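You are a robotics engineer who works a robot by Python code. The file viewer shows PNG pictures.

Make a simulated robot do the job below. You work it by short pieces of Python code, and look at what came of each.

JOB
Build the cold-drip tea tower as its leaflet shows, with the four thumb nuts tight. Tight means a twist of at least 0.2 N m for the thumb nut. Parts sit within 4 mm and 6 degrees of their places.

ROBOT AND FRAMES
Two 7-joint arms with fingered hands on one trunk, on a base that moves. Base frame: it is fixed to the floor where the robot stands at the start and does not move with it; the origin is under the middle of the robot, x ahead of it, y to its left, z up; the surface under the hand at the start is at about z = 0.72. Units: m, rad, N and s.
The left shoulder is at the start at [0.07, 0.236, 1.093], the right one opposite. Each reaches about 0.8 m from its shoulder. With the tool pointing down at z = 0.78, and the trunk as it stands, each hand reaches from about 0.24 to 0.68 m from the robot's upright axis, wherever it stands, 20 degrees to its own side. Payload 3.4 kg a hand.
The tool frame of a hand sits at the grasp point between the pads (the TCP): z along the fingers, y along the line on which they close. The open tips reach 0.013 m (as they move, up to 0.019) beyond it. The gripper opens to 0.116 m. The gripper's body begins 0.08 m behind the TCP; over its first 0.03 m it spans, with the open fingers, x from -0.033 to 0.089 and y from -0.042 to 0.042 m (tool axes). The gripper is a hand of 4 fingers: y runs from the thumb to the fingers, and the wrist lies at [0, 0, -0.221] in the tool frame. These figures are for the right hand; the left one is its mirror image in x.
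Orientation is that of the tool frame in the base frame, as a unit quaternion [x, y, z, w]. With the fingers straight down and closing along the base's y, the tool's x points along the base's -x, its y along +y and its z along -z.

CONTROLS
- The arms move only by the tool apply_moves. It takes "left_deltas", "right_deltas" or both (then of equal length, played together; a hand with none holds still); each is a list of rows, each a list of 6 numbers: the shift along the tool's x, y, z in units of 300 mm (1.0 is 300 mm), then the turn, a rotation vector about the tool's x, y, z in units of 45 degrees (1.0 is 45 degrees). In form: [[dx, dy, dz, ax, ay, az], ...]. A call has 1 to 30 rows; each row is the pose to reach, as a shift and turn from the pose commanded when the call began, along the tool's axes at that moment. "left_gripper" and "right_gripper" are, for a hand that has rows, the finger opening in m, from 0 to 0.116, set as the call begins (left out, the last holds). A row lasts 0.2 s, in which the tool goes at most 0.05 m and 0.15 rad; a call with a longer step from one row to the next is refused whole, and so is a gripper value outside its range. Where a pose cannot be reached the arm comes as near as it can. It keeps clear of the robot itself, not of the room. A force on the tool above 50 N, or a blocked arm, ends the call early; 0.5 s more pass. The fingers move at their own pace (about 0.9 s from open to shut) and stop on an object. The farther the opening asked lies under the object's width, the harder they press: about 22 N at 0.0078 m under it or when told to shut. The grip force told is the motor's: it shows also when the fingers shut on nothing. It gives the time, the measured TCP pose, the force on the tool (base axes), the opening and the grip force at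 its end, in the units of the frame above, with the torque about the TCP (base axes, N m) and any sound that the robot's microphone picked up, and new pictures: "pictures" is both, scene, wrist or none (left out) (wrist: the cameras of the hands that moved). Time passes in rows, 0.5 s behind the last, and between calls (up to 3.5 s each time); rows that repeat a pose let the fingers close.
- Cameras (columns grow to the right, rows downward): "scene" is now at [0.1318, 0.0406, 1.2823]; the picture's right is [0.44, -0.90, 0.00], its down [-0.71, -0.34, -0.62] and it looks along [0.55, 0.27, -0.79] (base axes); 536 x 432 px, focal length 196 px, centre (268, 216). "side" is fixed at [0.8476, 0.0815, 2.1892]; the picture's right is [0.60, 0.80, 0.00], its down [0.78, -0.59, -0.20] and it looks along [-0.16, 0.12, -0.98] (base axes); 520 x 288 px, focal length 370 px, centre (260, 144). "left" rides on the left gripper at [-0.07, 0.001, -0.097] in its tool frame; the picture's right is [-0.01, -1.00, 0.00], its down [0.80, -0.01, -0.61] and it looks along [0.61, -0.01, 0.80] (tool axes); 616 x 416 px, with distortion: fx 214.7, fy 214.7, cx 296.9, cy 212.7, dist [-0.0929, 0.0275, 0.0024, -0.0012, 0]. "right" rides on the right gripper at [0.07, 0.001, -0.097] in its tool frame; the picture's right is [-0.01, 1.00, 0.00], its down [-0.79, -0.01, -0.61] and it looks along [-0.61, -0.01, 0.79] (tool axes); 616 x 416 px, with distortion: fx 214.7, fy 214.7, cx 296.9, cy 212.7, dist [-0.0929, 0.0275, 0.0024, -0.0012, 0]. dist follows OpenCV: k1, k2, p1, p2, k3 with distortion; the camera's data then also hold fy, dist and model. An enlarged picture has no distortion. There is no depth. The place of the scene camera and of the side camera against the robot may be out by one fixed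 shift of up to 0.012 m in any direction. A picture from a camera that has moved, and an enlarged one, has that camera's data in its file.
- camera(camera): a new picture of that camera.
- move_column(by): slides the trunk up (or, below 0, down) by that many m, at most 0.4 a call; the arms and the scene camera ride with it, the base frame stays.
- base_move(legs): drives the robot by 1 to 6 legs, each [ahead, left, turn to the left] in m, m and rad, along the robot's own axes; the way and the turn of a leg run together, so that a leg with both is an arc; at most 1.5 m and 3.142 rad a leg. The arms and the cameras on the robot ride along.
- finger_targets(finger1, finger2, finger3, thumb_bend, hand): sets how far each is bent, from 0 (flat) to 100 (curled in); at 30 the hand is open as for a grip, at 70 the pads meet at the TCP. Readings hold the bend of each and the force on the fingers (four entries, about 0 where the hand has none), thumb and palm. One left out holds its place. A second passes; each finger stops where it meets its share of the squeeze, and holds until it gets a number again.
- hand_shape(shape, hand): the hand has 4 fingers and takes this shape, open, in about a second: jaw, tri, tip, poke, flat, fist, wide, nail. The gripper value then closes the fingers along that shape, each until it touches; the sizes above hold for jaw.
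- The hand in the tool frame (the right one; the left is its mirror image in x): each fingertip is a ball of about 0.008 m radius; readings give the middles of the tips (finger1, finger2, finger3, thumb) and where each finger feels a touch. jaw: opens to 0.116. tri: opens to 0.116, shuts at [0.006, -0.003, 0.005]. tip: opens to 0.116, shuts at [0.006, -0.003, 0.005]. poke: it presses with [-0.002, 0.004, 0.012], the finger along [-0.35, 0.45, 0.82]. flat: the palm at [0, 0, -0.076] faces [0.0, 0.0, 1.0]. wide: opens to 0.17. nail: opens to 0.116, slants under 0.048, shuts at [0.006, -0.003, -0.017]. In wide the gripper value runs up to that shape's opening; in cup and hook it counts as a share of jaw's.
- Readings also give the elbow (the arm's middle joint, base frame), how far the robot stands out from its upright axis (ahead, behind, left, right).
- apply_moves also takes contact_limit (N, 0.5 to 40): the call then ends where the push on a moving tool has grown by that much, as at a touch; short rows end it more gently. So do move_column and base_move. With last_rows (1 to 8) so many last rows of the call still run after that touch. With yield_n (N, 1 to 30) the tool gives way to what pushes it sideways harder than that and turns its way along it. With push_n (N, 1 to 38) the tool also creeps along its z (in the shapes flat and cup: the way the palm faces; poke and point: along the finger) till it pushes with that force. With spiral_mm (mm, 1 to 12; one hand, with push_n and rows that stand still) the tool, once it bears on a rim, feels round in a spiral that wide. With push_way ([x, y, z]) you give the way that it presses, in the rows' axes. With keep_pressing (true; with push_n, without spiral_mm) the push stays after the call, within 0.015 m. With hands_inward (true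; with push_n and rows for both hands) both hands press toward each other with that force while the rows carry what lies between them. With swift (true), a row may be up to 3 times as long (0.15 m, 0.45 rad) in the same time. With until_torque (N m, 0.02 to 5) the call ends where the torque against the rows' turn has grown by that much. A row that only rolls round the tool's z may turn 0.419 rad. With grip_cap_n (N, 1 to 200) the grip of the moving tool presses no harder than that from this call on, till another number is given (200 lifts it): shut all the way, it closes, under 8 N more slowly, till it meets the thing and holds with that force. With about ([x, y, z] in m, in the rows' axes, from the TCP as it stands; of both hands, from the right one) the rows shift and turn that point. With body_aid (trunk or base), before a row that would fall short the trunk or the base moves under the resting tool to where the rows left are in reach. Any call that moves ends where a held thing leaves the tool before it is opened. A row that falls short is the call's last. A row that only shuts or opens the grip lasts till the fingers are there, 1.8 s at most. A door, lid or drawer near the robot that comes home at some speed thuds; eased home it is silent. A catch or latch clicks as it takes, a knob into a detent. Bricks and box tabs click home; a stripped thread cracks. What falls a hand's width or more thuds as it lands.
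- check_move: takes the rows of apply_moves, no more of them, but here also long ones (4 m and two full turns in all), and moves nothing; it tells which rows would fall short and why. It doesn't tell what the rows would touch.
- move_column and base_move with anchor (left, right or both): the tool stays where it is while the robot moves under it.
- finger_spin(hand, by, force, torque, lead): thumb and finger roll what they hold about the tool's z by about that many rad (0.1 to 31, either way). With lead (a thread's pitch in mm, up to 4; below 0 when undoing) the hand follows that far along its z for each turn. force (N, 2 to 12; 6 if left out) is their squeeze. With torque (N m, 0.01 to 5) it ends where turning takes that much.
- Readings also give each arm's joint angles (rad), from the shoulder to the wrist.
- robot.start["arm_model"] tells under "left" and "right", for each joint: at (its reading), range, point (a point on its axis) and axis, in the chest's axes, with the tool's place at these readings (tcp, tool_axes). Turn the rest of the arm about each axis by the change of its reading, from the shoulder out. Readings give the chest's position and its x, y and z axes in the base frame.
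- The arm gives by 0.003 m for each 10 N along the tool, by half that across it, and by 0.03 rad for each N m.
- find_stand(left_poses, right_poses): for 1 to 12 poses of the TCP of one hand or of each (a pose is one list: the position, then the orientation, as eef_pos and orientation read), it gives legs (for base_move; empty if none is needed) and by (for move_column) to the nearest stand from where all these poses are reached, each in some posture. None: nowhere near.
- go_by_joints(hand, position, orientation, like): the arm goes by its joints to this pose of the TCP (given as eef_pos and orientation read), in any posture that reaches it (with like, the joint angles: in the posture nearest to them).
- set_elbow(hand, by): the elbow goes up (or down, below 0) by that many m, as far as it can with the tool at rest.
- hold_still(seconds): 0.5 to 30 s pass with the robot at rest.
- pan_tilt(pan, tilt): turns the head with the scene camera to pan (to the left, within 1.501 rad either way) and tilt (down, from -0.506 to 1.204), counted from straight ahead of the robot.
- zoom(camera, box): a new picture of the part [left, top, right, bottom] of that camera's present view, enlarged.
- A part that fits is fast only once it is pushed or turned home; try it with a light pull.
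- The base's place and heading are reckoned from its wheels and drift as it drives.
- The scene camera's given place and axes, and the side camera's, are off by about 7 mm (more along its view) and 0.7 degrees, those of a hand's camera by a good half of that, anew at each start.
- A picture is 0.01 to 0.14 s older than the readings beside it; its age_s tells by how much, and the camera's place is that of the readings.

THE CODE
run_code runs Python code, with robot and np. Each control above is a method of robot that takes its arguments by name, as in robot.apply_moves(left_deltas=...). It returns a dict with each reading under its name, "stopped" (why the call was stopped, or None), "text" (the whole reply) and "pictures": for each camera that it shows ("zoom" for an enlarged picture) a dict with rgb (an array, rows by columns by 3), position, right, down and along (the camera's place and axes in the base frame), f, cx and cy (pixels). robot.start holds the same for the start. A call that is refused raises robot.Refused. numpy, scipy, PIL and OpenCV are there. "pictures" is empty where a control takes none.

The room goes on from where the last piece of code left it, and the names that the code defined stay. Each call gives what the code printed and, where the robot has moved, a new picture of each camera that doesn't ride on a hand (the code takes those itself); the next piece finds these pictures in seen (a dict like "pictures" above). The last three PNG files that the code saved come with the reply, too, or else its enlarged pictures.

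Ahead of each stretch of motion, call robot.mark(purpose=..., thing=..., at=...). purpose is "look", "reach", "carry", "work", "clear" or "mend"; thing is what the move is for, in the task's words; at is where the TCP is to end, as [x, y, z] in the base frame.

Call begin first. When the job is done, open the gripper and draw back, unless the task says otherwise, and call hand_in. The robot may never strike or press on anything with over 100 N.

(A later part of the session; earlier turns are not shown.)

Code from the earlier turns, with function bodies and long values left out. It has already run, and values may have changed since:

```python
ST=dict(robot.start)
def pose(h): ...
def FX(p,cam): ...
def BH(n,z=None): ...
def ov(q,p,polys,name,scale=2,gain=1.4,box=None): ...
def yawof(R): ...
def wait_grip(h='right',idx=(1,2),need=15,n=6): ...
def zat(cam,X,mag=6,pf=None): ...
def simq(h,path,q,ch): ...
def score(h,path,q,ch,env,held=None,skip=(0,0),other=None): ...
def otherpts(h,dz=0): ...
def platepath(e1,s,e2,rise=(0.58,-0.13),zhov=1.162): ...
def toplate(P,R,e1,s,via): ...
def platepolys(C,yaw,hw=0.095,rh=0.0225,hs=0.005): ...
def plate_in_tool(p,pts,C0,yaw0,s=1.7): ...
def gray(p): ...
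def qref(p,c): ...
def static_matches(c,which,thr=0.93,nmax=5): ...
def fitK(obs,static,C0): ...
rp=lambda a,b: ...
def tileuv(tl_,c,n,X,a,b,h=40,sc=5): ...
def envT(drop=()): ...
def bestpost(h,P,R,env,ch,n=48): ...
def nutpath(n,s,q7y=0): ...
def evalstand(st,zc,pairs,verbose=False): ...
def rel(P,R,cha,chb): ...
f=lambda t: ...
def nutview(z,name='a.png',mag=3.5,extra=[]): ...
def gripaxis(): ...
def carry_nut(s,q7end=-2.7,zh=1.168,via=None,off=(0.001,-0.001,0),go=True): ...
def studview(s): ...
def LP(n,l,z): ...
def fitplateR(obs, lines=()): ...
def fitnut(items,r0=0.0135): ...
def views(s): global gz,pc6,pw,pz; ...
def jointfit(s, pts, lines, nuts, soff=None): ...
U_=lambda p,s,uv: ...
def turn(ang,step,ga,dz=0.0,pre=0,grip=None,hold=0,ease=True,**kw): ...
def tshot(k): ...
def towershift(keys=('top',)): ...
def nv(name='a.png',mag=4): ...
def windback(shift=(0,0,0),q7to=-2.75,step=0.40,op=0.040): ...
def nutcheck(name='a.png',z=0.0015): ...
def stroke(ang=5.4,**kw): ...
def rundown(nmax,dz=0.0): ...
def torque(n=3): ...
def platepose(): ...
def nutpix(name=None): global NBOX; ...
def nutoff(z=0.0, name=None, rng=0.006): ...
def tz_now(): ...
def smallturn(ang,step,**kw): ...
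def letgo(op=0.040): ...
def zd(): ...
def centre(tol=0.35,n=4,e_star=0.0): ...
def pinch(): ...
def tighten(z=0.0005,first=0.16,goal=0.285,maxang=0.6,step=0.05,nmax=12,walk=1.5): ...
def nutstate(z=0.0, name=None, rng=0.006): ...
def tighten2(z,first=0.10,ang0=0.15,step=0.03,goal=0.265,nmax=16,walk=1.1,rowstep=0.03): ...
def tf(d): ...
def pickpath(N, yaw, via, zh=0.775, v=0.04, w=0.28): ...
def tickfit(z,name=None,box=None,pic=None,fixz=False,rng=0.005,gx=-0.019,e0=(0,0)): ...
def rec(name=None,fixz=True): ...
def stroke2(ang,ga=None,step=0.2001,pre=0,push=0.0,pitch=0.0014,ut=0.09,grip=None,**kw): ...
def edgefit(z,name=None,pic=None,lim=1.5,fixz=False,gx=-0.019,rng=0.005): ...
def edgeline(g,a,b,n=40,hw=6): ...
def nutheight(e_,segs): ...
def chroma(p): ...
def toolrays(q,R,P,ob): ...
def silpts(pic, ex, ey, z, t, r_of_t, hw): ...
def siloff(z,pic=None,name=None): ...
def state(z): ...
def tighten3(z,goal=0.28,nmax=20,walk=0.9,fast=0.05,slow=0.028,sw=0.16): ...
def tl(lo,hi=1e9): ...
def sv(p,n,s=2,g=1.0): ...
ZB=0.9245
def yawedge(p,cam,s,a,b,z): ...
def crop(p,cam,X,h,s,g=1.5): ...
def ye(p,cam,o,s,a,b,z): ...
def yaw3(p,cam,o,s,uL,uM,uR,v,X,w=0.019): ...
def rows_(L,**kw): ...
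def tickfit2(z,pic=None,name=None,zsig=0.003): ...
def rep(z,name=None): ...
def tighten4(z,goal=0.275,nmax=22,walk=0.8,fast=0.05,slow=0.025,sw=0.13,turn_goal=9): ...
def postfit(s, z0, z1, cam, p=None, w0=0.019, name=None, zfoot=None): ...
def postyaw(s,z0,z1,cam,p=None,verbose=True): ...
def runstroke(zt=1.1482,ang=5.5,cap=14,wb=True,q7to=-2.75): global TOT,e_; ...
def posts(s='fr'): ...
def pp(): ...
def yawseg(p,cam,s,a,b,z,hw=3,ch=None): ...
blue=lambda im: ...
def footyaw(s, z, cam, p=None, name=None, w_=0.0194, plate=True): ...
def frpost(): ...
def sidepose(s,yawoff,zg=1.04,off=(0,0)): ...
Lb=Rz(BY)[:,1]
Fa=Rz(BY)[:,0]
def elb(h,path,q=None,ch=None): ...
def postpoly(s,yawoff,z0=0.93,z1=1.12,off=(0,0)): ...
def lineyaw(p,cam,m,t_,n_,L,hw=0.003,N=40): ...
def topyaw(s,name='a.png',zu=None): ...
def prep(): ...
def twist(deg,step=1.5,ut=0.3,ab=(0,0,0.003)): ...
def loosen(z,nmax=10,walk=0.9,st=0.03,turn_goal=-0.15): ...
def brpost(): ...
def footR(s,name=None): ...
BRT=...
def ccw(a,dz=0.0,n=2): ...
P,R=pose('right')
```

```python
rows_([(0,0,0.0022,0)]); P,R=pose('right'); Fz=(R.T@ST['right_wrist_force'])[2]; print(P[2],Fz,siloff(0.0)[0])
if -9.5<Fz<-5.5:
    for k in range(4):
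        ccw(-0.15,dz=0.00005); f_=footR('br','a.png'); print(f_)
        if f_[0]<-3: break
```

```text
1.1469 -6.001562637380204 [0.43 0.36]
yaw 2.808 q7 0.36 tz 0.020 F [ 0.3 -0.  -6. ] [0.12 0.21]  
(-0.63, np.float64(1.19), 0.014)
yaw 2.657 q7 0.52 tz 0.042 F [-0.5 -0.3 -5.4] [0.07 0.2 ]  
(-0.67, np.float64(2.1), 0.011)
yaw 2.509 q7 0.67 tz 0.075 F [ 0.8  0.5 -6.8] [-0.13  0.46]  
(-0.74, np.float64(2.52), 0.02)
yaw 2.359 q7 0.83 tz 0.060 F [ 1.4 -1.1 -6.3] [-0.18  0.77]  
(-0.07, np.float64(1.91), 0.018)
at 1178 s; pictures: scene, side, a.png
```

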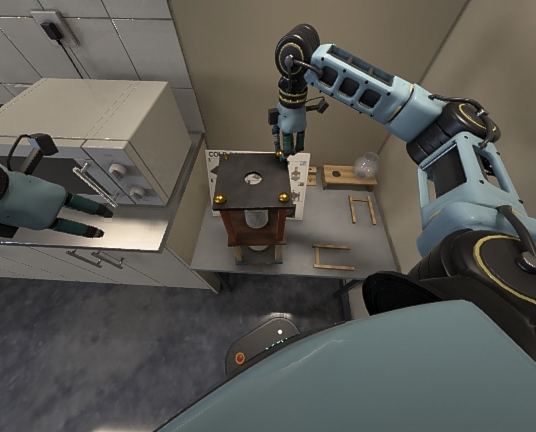

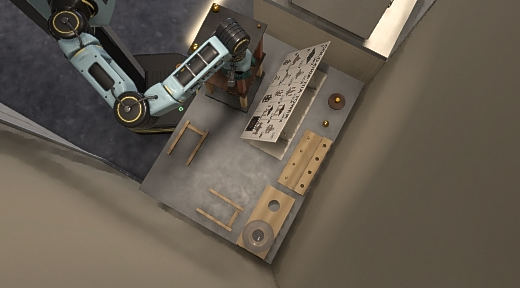

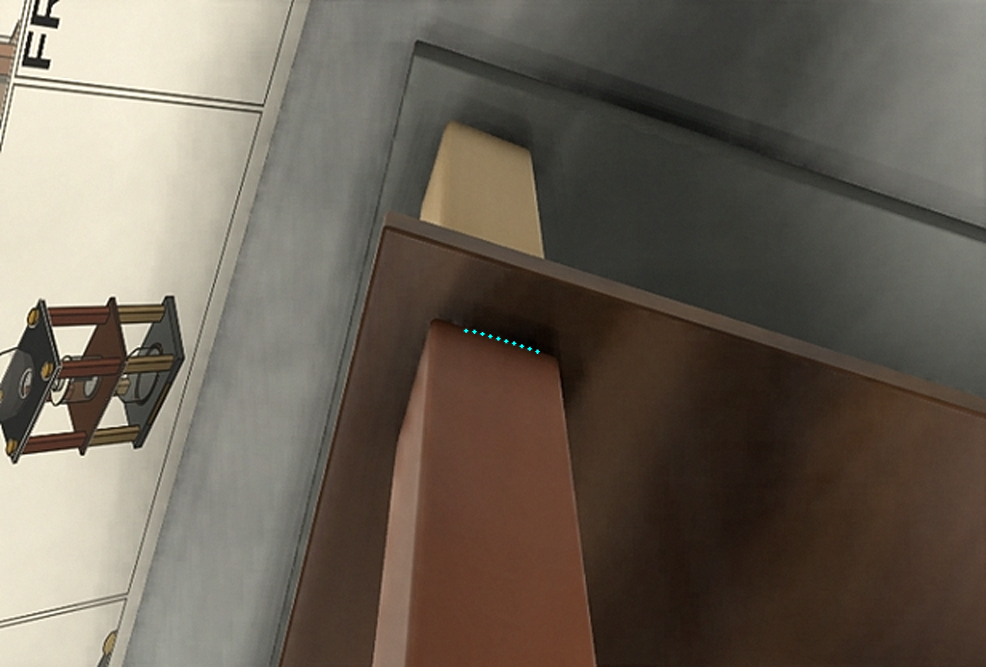

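```python
ccw(-0.2,dz=0.0); print(footR('br')); d=rep(-0.0002,name='a.png'); print(tf(tickfit(-0.0002,fixz=True)))
```

```text
yaw 2.159 q7 1.04 tz 0.100 F [ 1.8 -1.1 -6. ] [-0.07  0.97]  
(-1.02, np.float64(1.62), 0.01)
t 1181.4 z 1.1459 q7 1.044 Ftool [ 1.8 -1.1 -6. ] tz 0.100 grip 22.2 ff [20.9, 21.8] touch [[-0.0193, 0.0136, 0.0037], [-0.017, -0.0119, 0.0036]] tips [[-0.0194, 0.0181, 0.0033], [-0.0186, -0.0167, 0.0047]] {'e': array([0.85, 0.5 ]), 'z': -0.0004, 'n': 7, 'rms': 0.51, 'ph': 0.281, 'pt': -0.074} 
{'e': array([0.62, 0.44]), 'z': -0.0002, 'n': 6, 'rms': 1.27, 'ph': 0.283, 'pt': -0.071}
at 1185 s; pictures: scene, side, a.png
```

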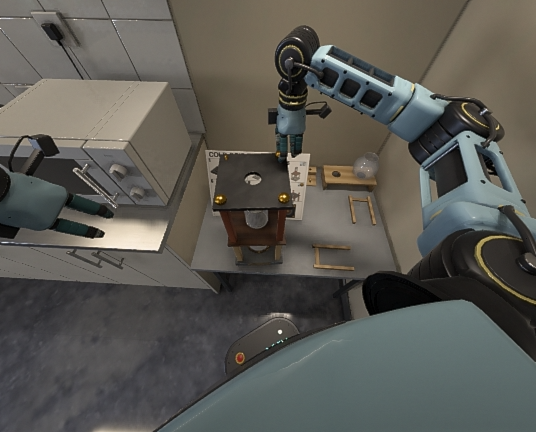

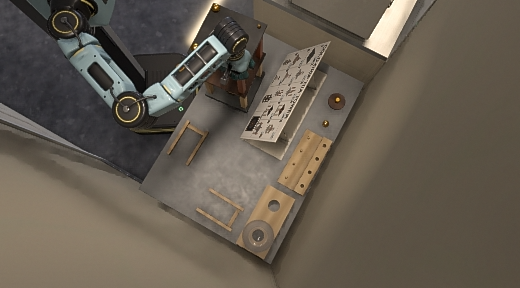

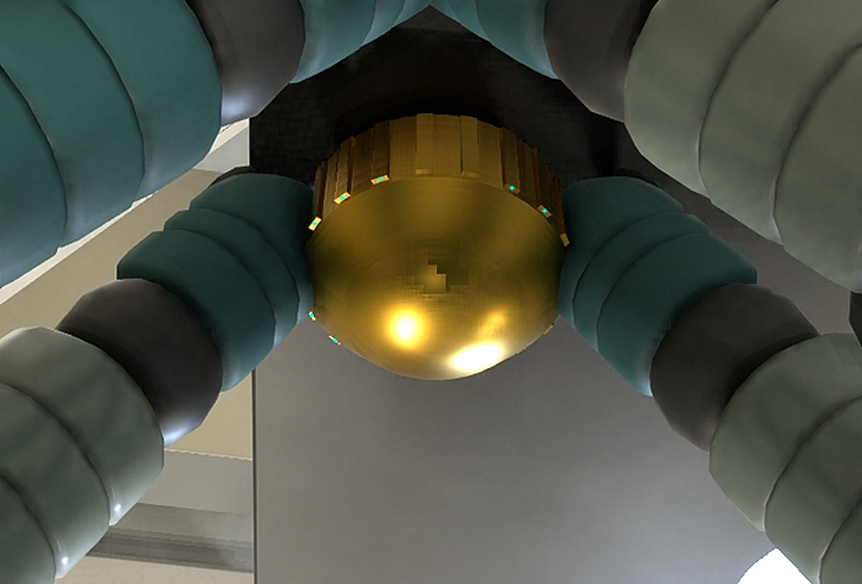

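```python
a=2.635-yawof(pose('right')[1])
rows_([(0,0,-0.002,0),(0,0,-0.0026,-a*0.3),(0,0,-0.0026,-a*0.75),(0,0,-0.0026,-a)],right_gripper=0.040,swift=True); P,R=pose('right'); print(yawof(R),P[2],ST['right_wrist_force'])
e_=edgefit(0.0008,lim=1.6,name='a.png'); print(tf(e_),siloff(e_['z']),tf(tickfit2(0.0008)),footR('br'))
```

```text
2.6322303127684603 1.1464 [0.5, 0.1, 0.1]
{'e': array([ 2.55, -0.42]), 'z': -0.00285, 'n': 98, 'mad': 0.95, 'Z': 1.1492} (array([ 3.54, -0.46]), 0.6) {'e': array([ 1.45, -0.67]), 'z': 0.0008, 'n': 4, 'rms': 2, 'ph': 0.013, 'pt': -0.182} (-0.7, np.float64(2.49), 0.014)
at 1188 s; pictures: scene, side, a.png
```

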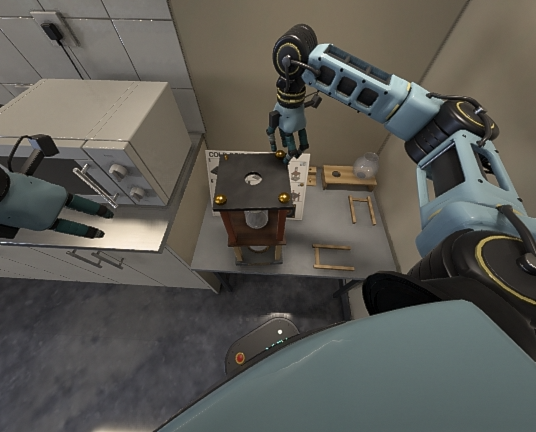

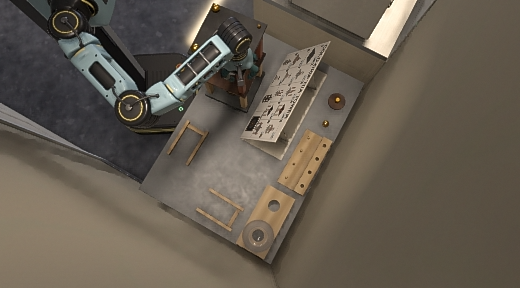

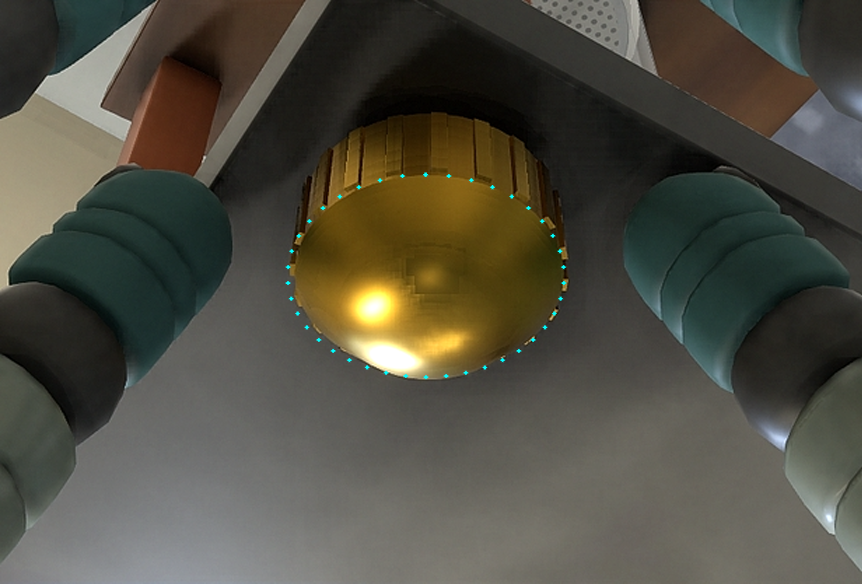

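```python
rows_([(0,0,0,0)],right_gripper=0.0,grip_cap_n=200); wait_grip(need=17,n=3); P,R=pose('right'); print(siloff(-0.0005),(R.T@ST['right_wrist_force']).round(1),ST['right_finger forces'],P[2])
e0=siloff(-0.0005)[0]
for k in range(4):
    ccw(-0.09); 
    if abs(siloff(-0.0005)[0][0]-e0[0])>0.7: break
d=rep(-0.0005,name='a.png'); print(tf(tickfit(d['z'],fixz=True)))
```

```text
(array([ 0.57, -0.97]), 0.45) [ 0.5 -0.7 -0.6] [0.0, 20.8, 20.2, 0.1, 0.1, 0.0] 1.146
yaw 2.545 q7 0.64 tz -0.013 F [-0.6  0.3 -0.9] [-0.55 -1.14]  
yaw 2.454 q7 0.73 tz 0.170 F [ 1.   1.1 -3.6] [-0.28 -0.76]  
yaw 2.358 q7 0.83 tz -0.017 F [ 0.4  0.7 -3.7] [-0.46 -0.21]  
yaw 2.272 q7 0.92 tz 0.058 F [ 1.2  0.2 -5. ] [-0.5  -0.19]  
t 1195.2 z 1.1445 q7 0.923 Ftool [ 1.2  0.2 -5. ] tz 0.058 grip 22.6 ff [20.4, 20.5] touch [[-0.019, 0.0136, 0.0038], [-0.0191, -0.0126, 0.0051]] tips [[-0.0189, 0.014, 0.0037], [-0.0187, -0.0152, 0.0056]] {'e': array([ 0.68, -0.56]), 'z': -0.0005, 'n': 6, 'rms': 2, 'ph': 0.09, 'pt': -0.15} 
{'e': array([ 0.68, -0.56]), 'z': -0.0005, 'n': 6, 'rms': 1.89, 'ph': 0.09, 'pt': -0.15}
at 1195 s; pictures: scene, side, 2183_zoom.png, 2184_zoom.png, 2185_zoom.png
```

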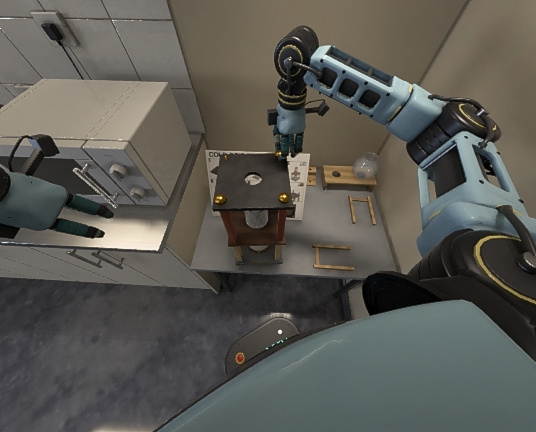

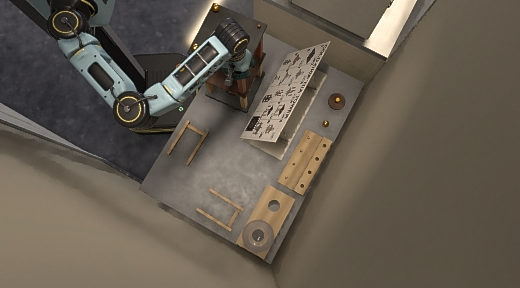

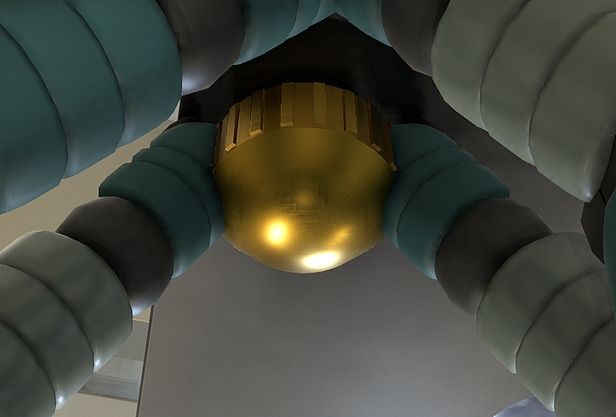

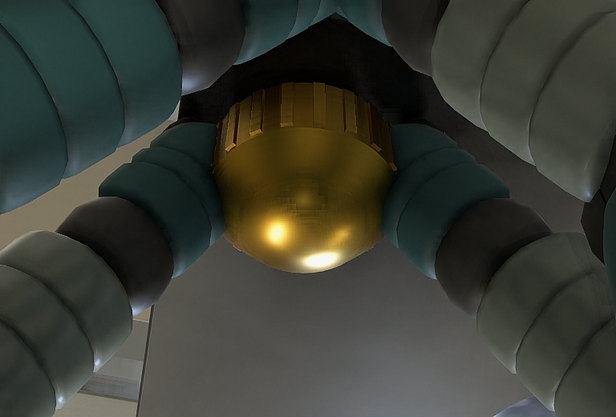

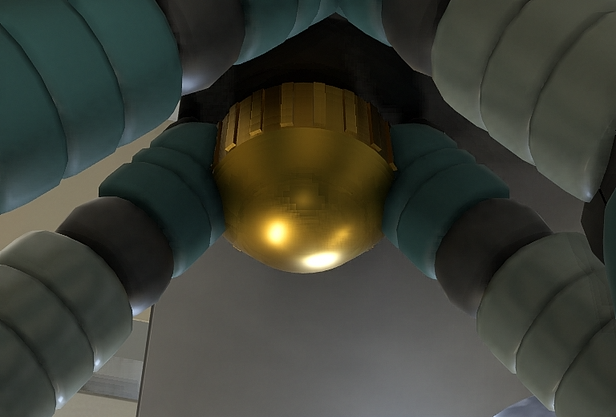

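```python
a=2.12-yawof(pose('right')[1])
rows_([(0,0,-0.001,0),(0,0,-0.003,0),(0,0,-0.003,-a*0.5),(0,0,-0.003,-a)],right_gripper=0.040); P,R=pose('right'); print(yawof(R),P[2],ST['right_wrist_force'])
d=rep(0.0012,name='a.png'); print(tf(tickfit(d['z'],fixz=True)),siloff(d['z']),footR('br')); tl(1185)
```

```text
2.1149572344370835 1.1468 [-0.4, -0.2, 0.7]
t 1196.5 z 1.1468 q7 1.089 Ftool [-0.   0.4 -0.7] tz -0.004 grip 0.0 ff [0.1, 0.0] touch [] tips [[-0.019, 0.0294, 0.0031], [-0.0192, -0.0286, 0.0041]] {'e': array([0.31, 0.25]), 'z': 0.00059, 'n': 13, 'rms': 0.73, 'ph': 0.084, 'pt': -0.0} 
{'e': array([0.29, 0.22]), 'z': 0.00059, 'n': 6, 'rms': 0.39, 'ph': 0.08, 'pt': -0.004} (array([0.19, 0.71]), 0.41) (-8.33, np.float64(2.02), 0.011)
1188.5 z 1.1464 q7 0.552 ff [0.0, 0.0] Ftool [ 0.4 -0.3 -0.1] T at nut [-0.01 -0.02 -0.01] zaxis [0.005 0.003] []
1190.5 z 1.1460 q7 0.552 ff [20.8, 20.2] Ftool [ 0.5 -0.7 -0.6] T at nut [-0.03 -0.02 -0.03] zaxis [0.003 0.003] [[-0.0191, 0.0128, 0.0051], [-0.0193, -0.0148, 0.0039]]
1191.8 z 1.1459 q7 0.641 ff [20.0, 19.8] Ftool [-0.6  0.3 -0.9] T at nut [-0.03  0.03  0.02] zaxis [0.003 0.003] [[-0.0198, 0.0123, 0.0055], [-0.0187, -0.0135, 0.0048]]
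1192.9 z 1.1460 q7 0.735 ff [0.0, 0.1] Ftool [ 1.   1.1 -3.6] T at nut [ 0.05  0.12 -0.16] zaxis [0.002 0.006] []
1194.2 z 1.1447 q7 0.831 ff [22.4, 20.6] Ftool [ 0.4  0.7 -3.7] T at nut [-0.    0.03  0.02] zaxis [0.001 0.008] [[-0.018, 0.013, 0.0038], [-0.0175, -0.0125, 0.005]]
1195.2 z 1.1445 q7 0.923 ff [20.4, 20.5] Ftool [ 1.2  0.2 -5. ] T at nut [-0.02  0.06 -0.06] zaxis [-0.     0.004] [[-0.019, 0.0136, 0.0038], [-0.0191, -0.0126, 0.0051]]
1196.5 z 1.1468 q7 1.089 ff [0.1, 0.0] Ftool [-0.   0.4 -0.7] T at nut [-0.   -0.01  0.01] zaxis [0.005 0.002] []
at 1196 s; pictures: scene, side, a.png
```

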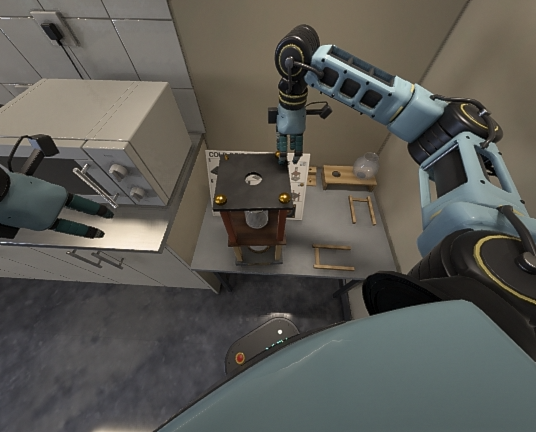

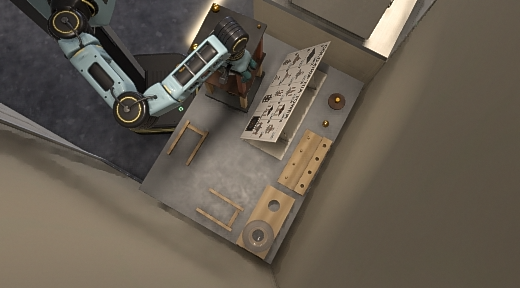

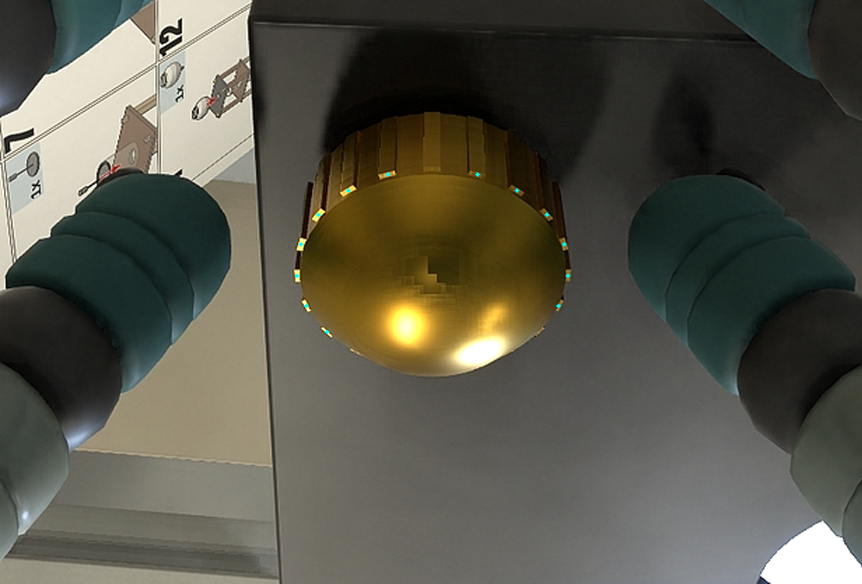

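```python
print(footR('br','a.png'),brpost()); footyaw('br',ZB,'side',name='b.png'); print(frpost(),footyaw('fr',ZB,'right',name='c.png'),towershift(('top','base')))
```

```text
(-8.36, np.float64(2.02), 0.013) [[(-6.9, 0.056), (-7.9, 0.05)], [(-8.4, 0.014)], [(-5.2, 0.047), (-4.3, 0.056)]]
[4.6, 5.4, -3.9, -5.8] [(-3.8, 0.01), (-3.8, 0.043)] {'base': [0.0, -0.1]}
at 1196 s; pictures: a.png, b.png, c.png
```

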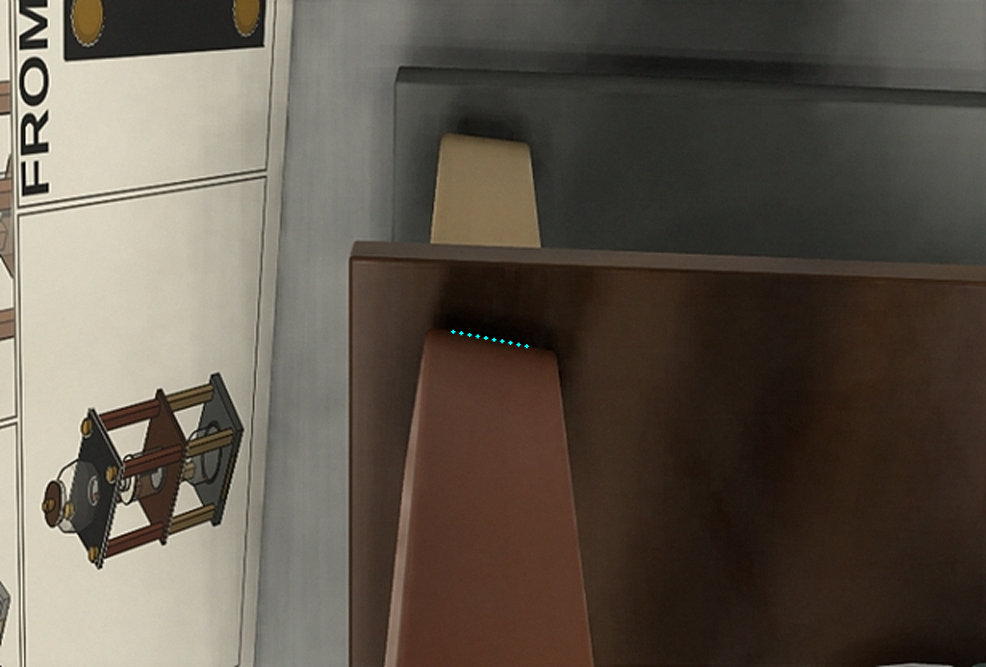

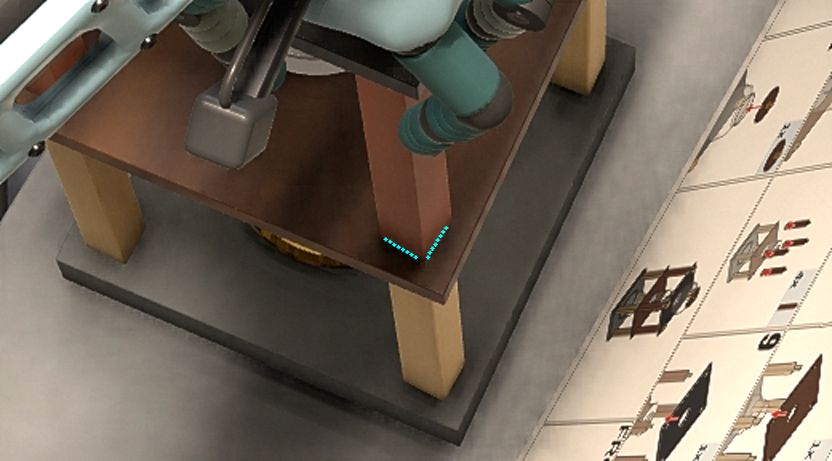

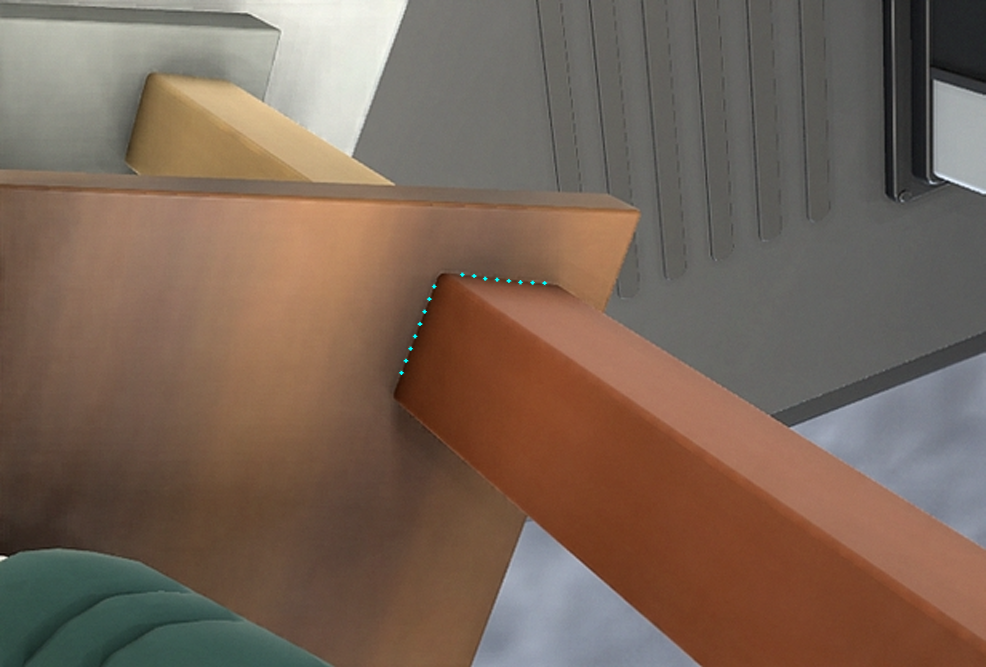

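```python
robot.mark(purpose='mend',thing='back-right post, dragged round by its nut',at=[float(v) for v in pose('right')[0]])
a=1.955-yawof(pose('right')[1]); rows_([(-0.0005,0,-0.001,-a*0.6),(-0.0005,0,-0.001,-a)]); d=rep(0.0014,name='a.png'); print(tf(tickfit(0.0014,fixz=True)),yawof(pose('right')[1]))
```

```text
t 1197.4 z 1.1492 q7 1.255 Ftool [0.3 0.  0.7] tz -0.000 grip 0.1 ff [0.0, 0.1] touch [] tips [[-0.019, 0.0294, 0.0031], [-0.0193, -0.0275, 0.0043]] {'e': array([ 0.98, -0.12]), 'z': 0.00273, 'n': 16, 'rms': 0.51, 'ph': 0.077, 'pt': -0.163} 
{'e': array([ 2.03, -0.15]), 'z': 0.0014, 'n': 8, 'rms': 0.87, 'ph': 0.078, 'pt': -0.162} 1.9594868417033042
at 1197 s; pictures: scene, side, a.png
```

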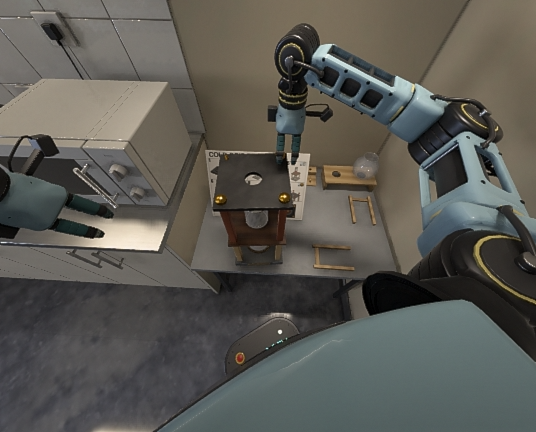

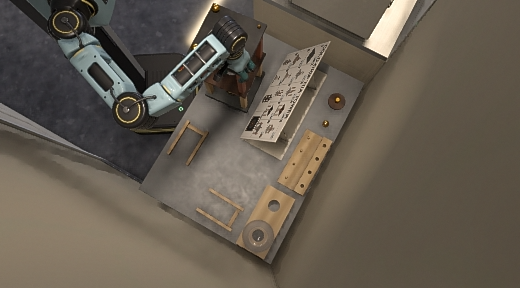

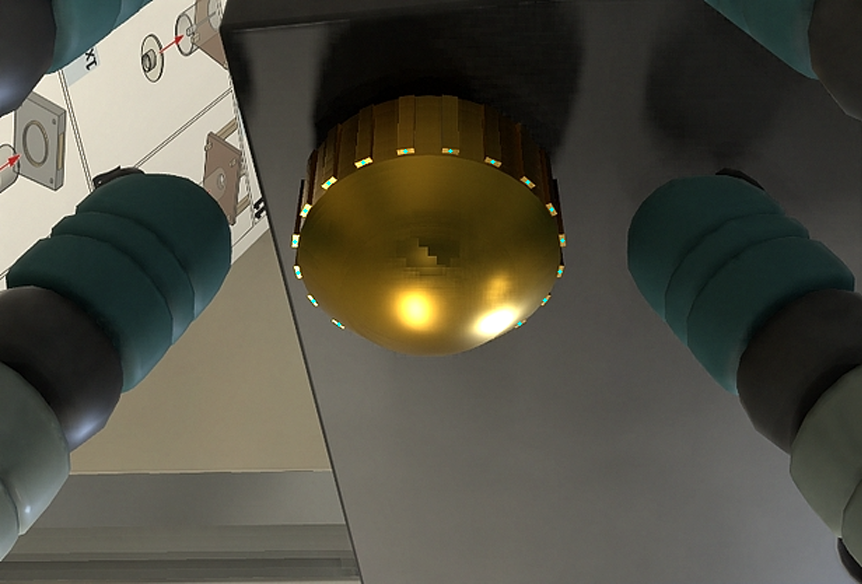

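```python
rows_([(0,0,0.0003,0)],right_gripper=0.0,grip_cap_n=200); wait_grip(need=17,n=3); d=rep(0.0015)
for k in range(3):
    ccw(0.11 if k==0 else 0.06); f_=footR('br','a.png'); d=tickfit2(0.0015); print(f_,tf(d),footyaw('br',0.748,'side'))
    if f_[0]>1.5: break
```

```text
t 1202.9 z 1.1489 q7 1.257 Ftool [-0.3 -1.   0.1] tz -0.031 grip 21.8 ff [18.1, 18.7] touch [[-0.0177, 0.0124, 0.004], [-0.0179, -0.0127, 0.0045]] tips [[-0.0193, 0.0175, 0.0039], [-0.0191, -0.0178, 0.0041]] {'e': array([ 2.29, -0.1 ]), 'z': 0.00163, 'n': 9, 'rms': 0.33, 'ph': 0.078, 'pt': -0.162} 
yaw 2.064 q7 1.15 tz -0.044 F [-0.7 -0.6  2.5] [5.1  0.21]  
(-3.28, np.float64(3.87), 0.174) {'e': array([ 3.78, -0.21]), 'z': 0.00141, 'n': 9, 'rms': 0.4, 'ph': 0.076, 'pt': -0.06} [(-4.5, 0.042), (-3.2, 0.049)]
yaw 2.124 q7 1.08 tz -0.064 F [-2.   0.4  0.5] [5.84 0.59]  
(-8.02, np.float64(3.35), 0.015) {'e': array([ 4.31, -0.08]), 'z': 0.00168, 'n': 8, 'rms': 0.43, 'ph': 0.066, 'pt': -0.009} [(-4.5, 0.025), (-4.1, 0.034)]
yaw 2.183 q7 1.02 tz -0.133 F [-2.3  0.4  2.8] [-0.21 -6.25]  
(-2.51, np.float64(4.07), 0.112) {'e': array([4.89, 0.01]), 'z': 0.00226, 'n': 7, 'rms': 0.31, 'ph': 0.061, 'pt': 0.045} [(-4.2, 0.042), (-4.9, 0.038)]
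at 1205 s; pictures: scene, side, a.png
```

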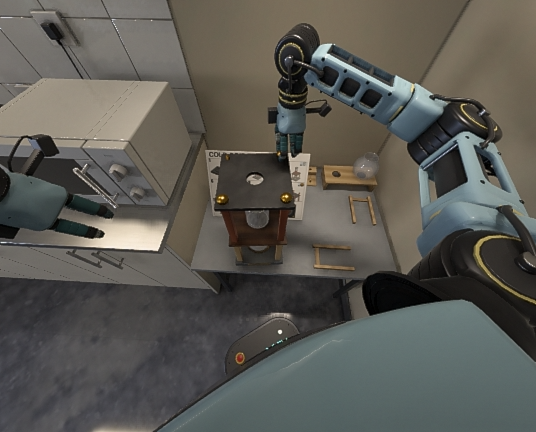

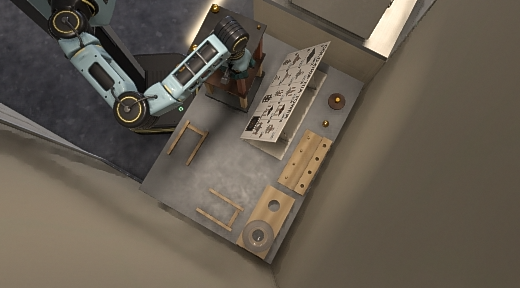

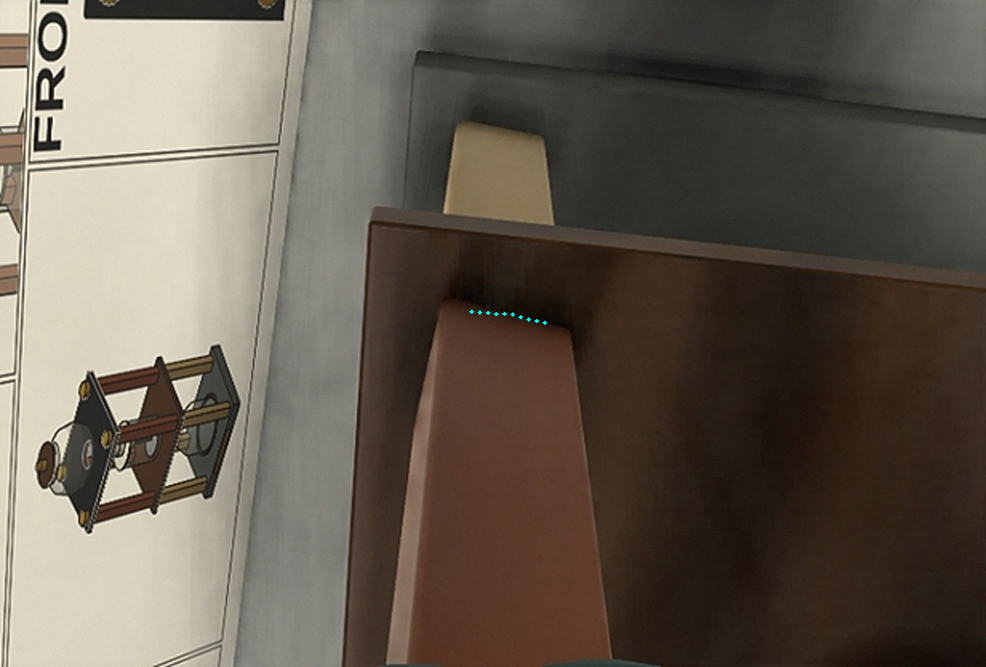

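```python
a=1.775-yawof(pose('right')[1])
rows_([(0,0,0,0),(0,0,0.0005,-a*0.3),(0,0,0.0008,-a*0.75),(0,0,0.0008,-a)],right_gripper=0.040,swift=True); d=rep(0.0018,name='a.png'); print(tf(tickfit(d['z'],fixz=True)),yawof(pose('right')[1]))
def footL(s,name=None):
    p=zat('right',BH(s,0.748)-Lb*0.01,6); a=lineyaw(p,'right',BH(s,0.748)-Lb*0.0097,Fa,-Lb,0.006,hw=0.005,N=30); b=lineyaw(p,'right',BH(s,0.748)-Lb*0.0195-Fa*0.02,Fa,-Lb,0.03,hw=0.005,N=30)
    if name: ov(FX(p,'right'),p,a[3]+b[3],name,1.6,2.2)
    return a[:3],b[:3]
print(footR('br'),footL('br','b.png'),towershift(('top','base')))
```

```text
t 1207.2 z 1.1493 q7 1.452 Ftool [-0.2 -1.4  0.3] tz 0.043 grip 0.0 ff [0.1, 0.0] touch [] tips [[-0.0194, 0.0281, 0.0046], [-0.0193, -0.0281, 0.0051]] {'e': array([ 1.35, -0.35]), 'z': 0.00269, 'n': 15, 'rms': 0.58, 'ph': 0.07, 'pt': -0.039} 
{'e': array([ 1.34, -0.4 ]), 'z': 0.00269, 'n': 7, 'rms': 0.17, 'ph': 0.072, 'pt': -0.037} 1.7761920421956294
(-8.52, np.float64(1.78), 0.026) ((-2.91, np.float64(2.1), 0.041), (0.08, np.float64(2.81), 0.091)) {'base': [0.0, -0.0]}
at 1207 s; pictures: scene, side, a.png, b.png
```

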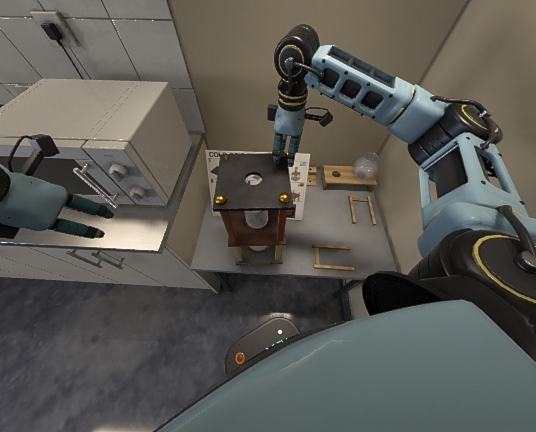

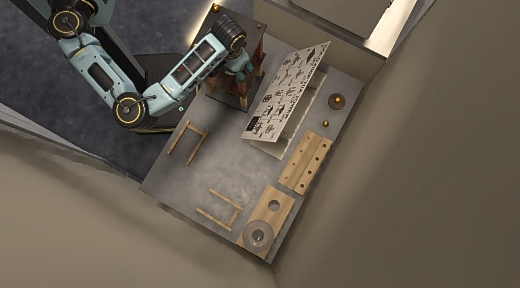

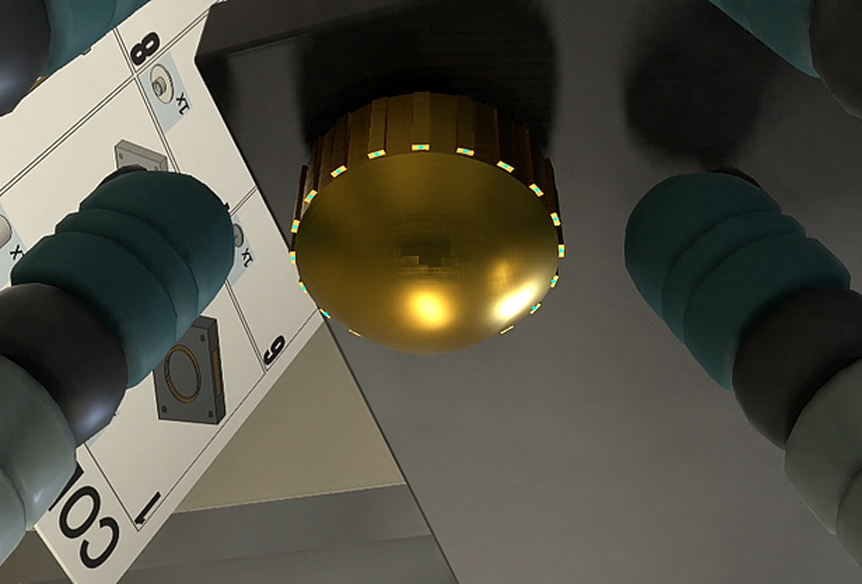

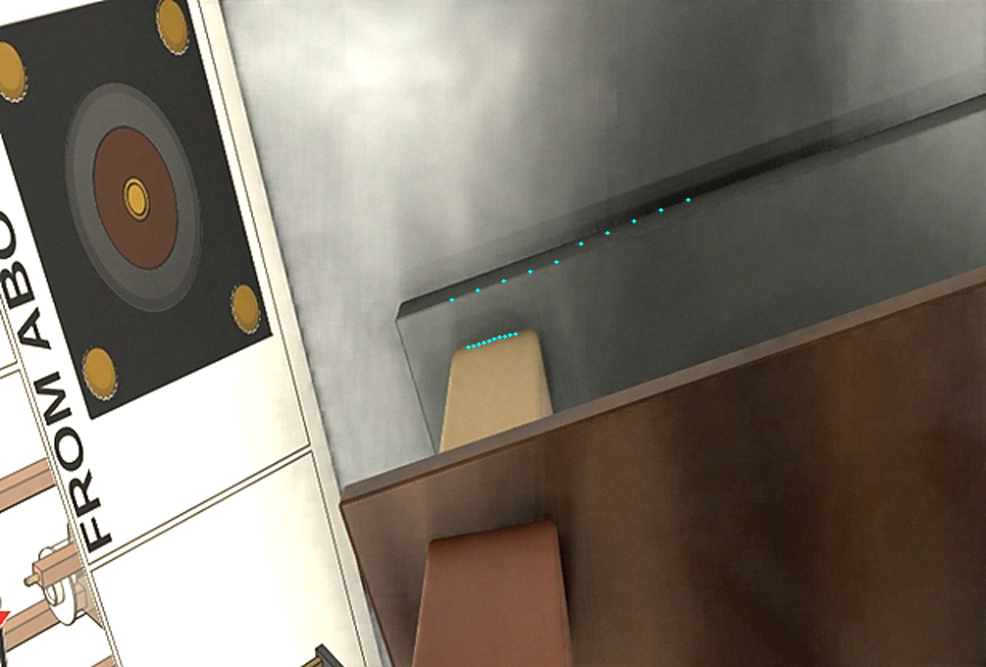

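```python
rows_([(0.0007,-0.0002,0.0012,0)]); d=rep(0.0016)
if abs(d['e'][0]-0.7)<0.45 and 0.0005<d['z']<0.0024:
    rows_([(0,0,0,0)],right_gripper=0.0,grip_cap_n=200); wait_grip(need=17,n=3); d=rep(d['z']-0.0008,name='a.png')
```

```text
t 1207.8 z 1.1487 q7 1.449 Ftool [-0.1 -0.2 -0.9] tz -0.018 grip 0.2 ff [0.1, 0.0] touch [] tips [[-0.0194, 0.0281, 0.0046], [-0.0193, -0.0281, 0.0051]] {'e': array([ 0.19, -0.31]), 'z': 0.00155, 'n': 15, 'rms': 0.45, 'ph': 0.068, 'pt': -0.037}
at 1208 s; pictures: scene, side, 2251_zoom.png
```

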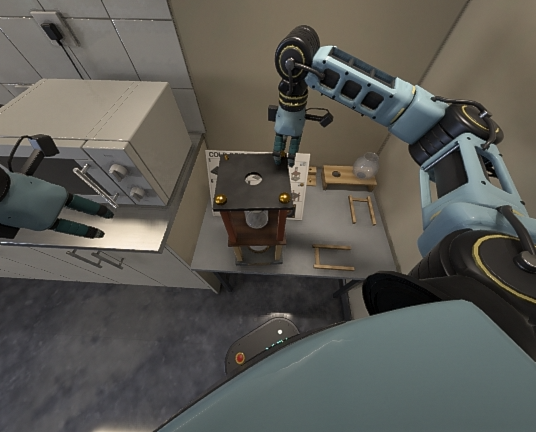

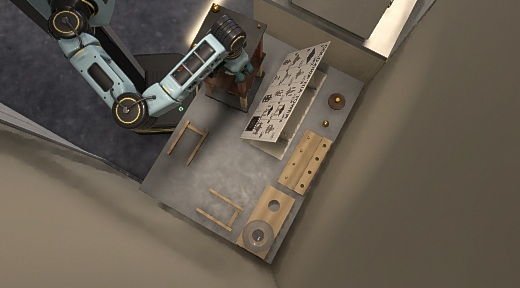

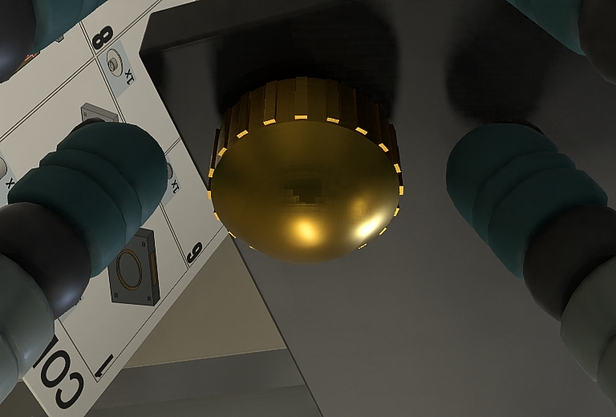

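```python
rows_([(-0.0007,0,0,0)],right_gripper=0.0,grip_cap_n=200); wait_grip(need=17,n=3); d=rep(0.0008,name='a.png'); zB=d['z']
if abs(d['e'][0]-0.8)<0.7: print(loosen(zB,nmax=4,st=lambda i:[0.06,0.05,0.08,0.12][i],turn_goal=-9))
```

```text
t 1213.0 z 1.1472 q7 1.449 Ftool [0.3 0.5 1.2] tz -0.035 grip 22.2 ff [19.7, 19.7] touch [[-0.019, 0.0132, 0.0045], [-0.0196, -0.0123, 0.0039]] tips [[-0.0192, 0.018, 0.0042], [-0.0187, -0.0183, 0.0041]] {'e': array([ 0.53, -0.25]), 'z': 0.00076, 'n': 11, 'rms': 0.34, 'ph': 0.068, 'pt': -0.036} 
  yaw 1.837 tz -0.130 turned -0.010 slip 0.047 pt 0.011 e [ 0.58 -0.25] 0.25 F [-0.6  0.   0.4] ff [19.8, 20.3]  
  yaw 1.880 tz -0.172 turned -0.040 slip 0.059 pt 0.023 e [ 0.43 -0.2 ] 0.32 F [0.4 0.2 1.2] ff [20.3, 20.1]  
  yaw 1.962 tz -0.095 turned -0.125 slip 0.056 pt 0.020 e [ 0.26 -0.28] 0.35 F [-1.8  0.6 -0.4] ff [20.5, 20.1]  
  yaw 2.085 tz -0.090 turned -0.257 slip 0.047 pt 0.011 e [ 0.5  -0.22] 0.55 F [ 0.8 -0.   0.6] ff [20.3, 20.0]  
('n', -0.25715926535897937)
at 1222 s; pictures: scene, side, a.png
```

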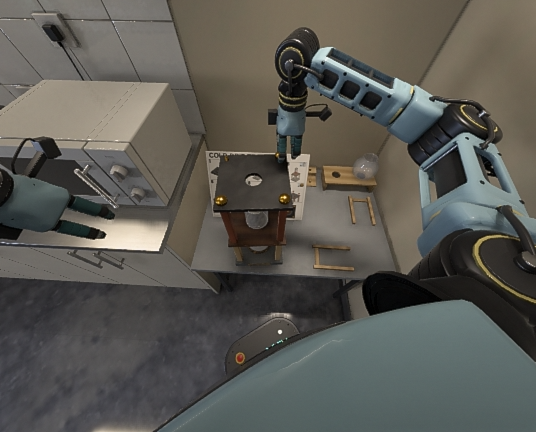

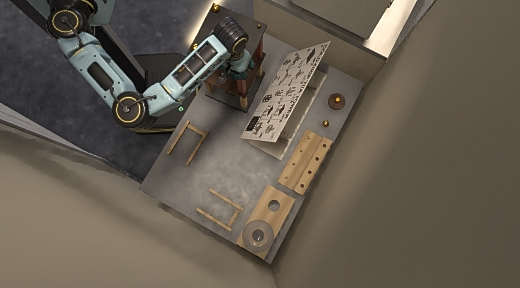

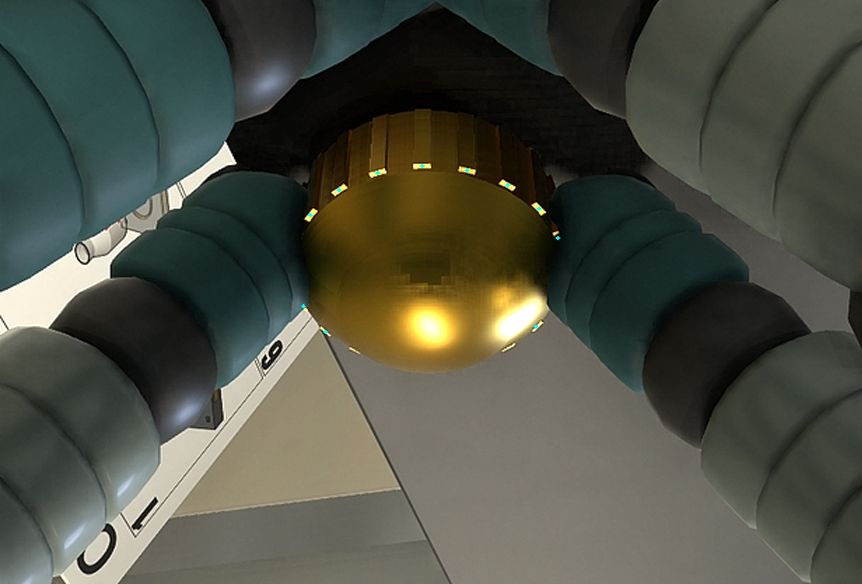

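```python
ccw(0.70,dz=-0.0009,n=6); print(footR('br'))
for k in range(4):
    ccw(0.12,dz=-0.0001); f_=footR('br','a.png'); print(f_,brpost())
    if f_[0]>-1.5 and f_[2]<0.05: break
```

```text
yaw 2.792 q7 0.39 tz -0.000 F [0.2 0.  1.9] [ 1.11 -0.56]  
(-5.97, np.float64(2.03), 0.024)
yaw 2.909 q7 0.27 tz -0.035 F [0.3 0.6 2.1] [ 1.32 -0.44]  
(-2.49, np.float64(1.46), 0.013) [[(-4.5, 0.064), (-2.1, 0.049)], [(-2.6, 0.069), (-2.5, 0.013)], [(-3.8, 0.059), (-3.9, 0.075)]]
yaw 3.027 q7 0.15 tz -0.022 F [-0.8  0.2  0.7] [ 1.36 -0.56]  
(-0.63, np.float64(0.57), 0.015) [[(-0.7, 0.049), (-0.3, 0.058)], [(-1.9, 0.157), (-0.4, 0.01)], [(-3.7, 0.034), (-3.4, 0.054)]]
at 1245 s; pictures: scene, side, a.png
```

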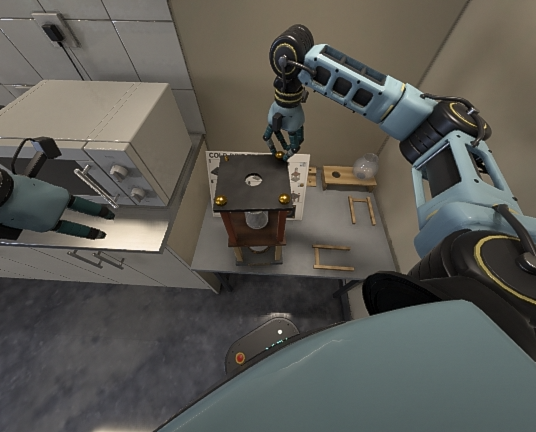

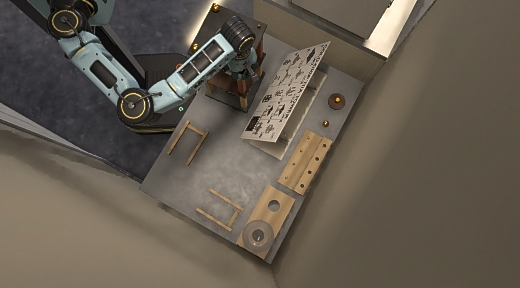

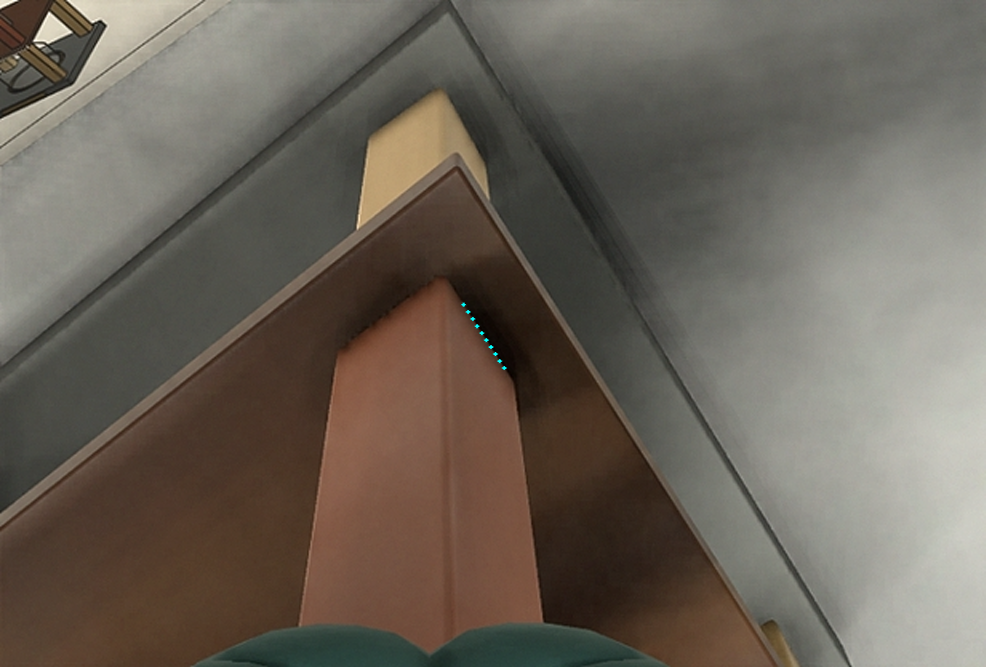

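```python
robot.mark(purpose='work',thing='back-right thumb nut, retighten under a push',at=[float(v) for v in pose('right')[0]])
rows_([(0,0,0.002,0),(0,0,0.004,0)]); P,R=pose('right'); Fz=(R.T@ST['right_wrist_force'])[2]; print(P[2],Fz,siloff(0.0)[0])
if -9.5<Fz<-5.8:
    ccw(-0.87,dz=0.0002,n=7); print(footR('br')); d=rep(0.0003,name='a.png')
```

```text
1.146 -3.5006394693705176 [ 0.63 -0.24]
at 1247 s; pictures: scene, side, 2291_zoom.png
```

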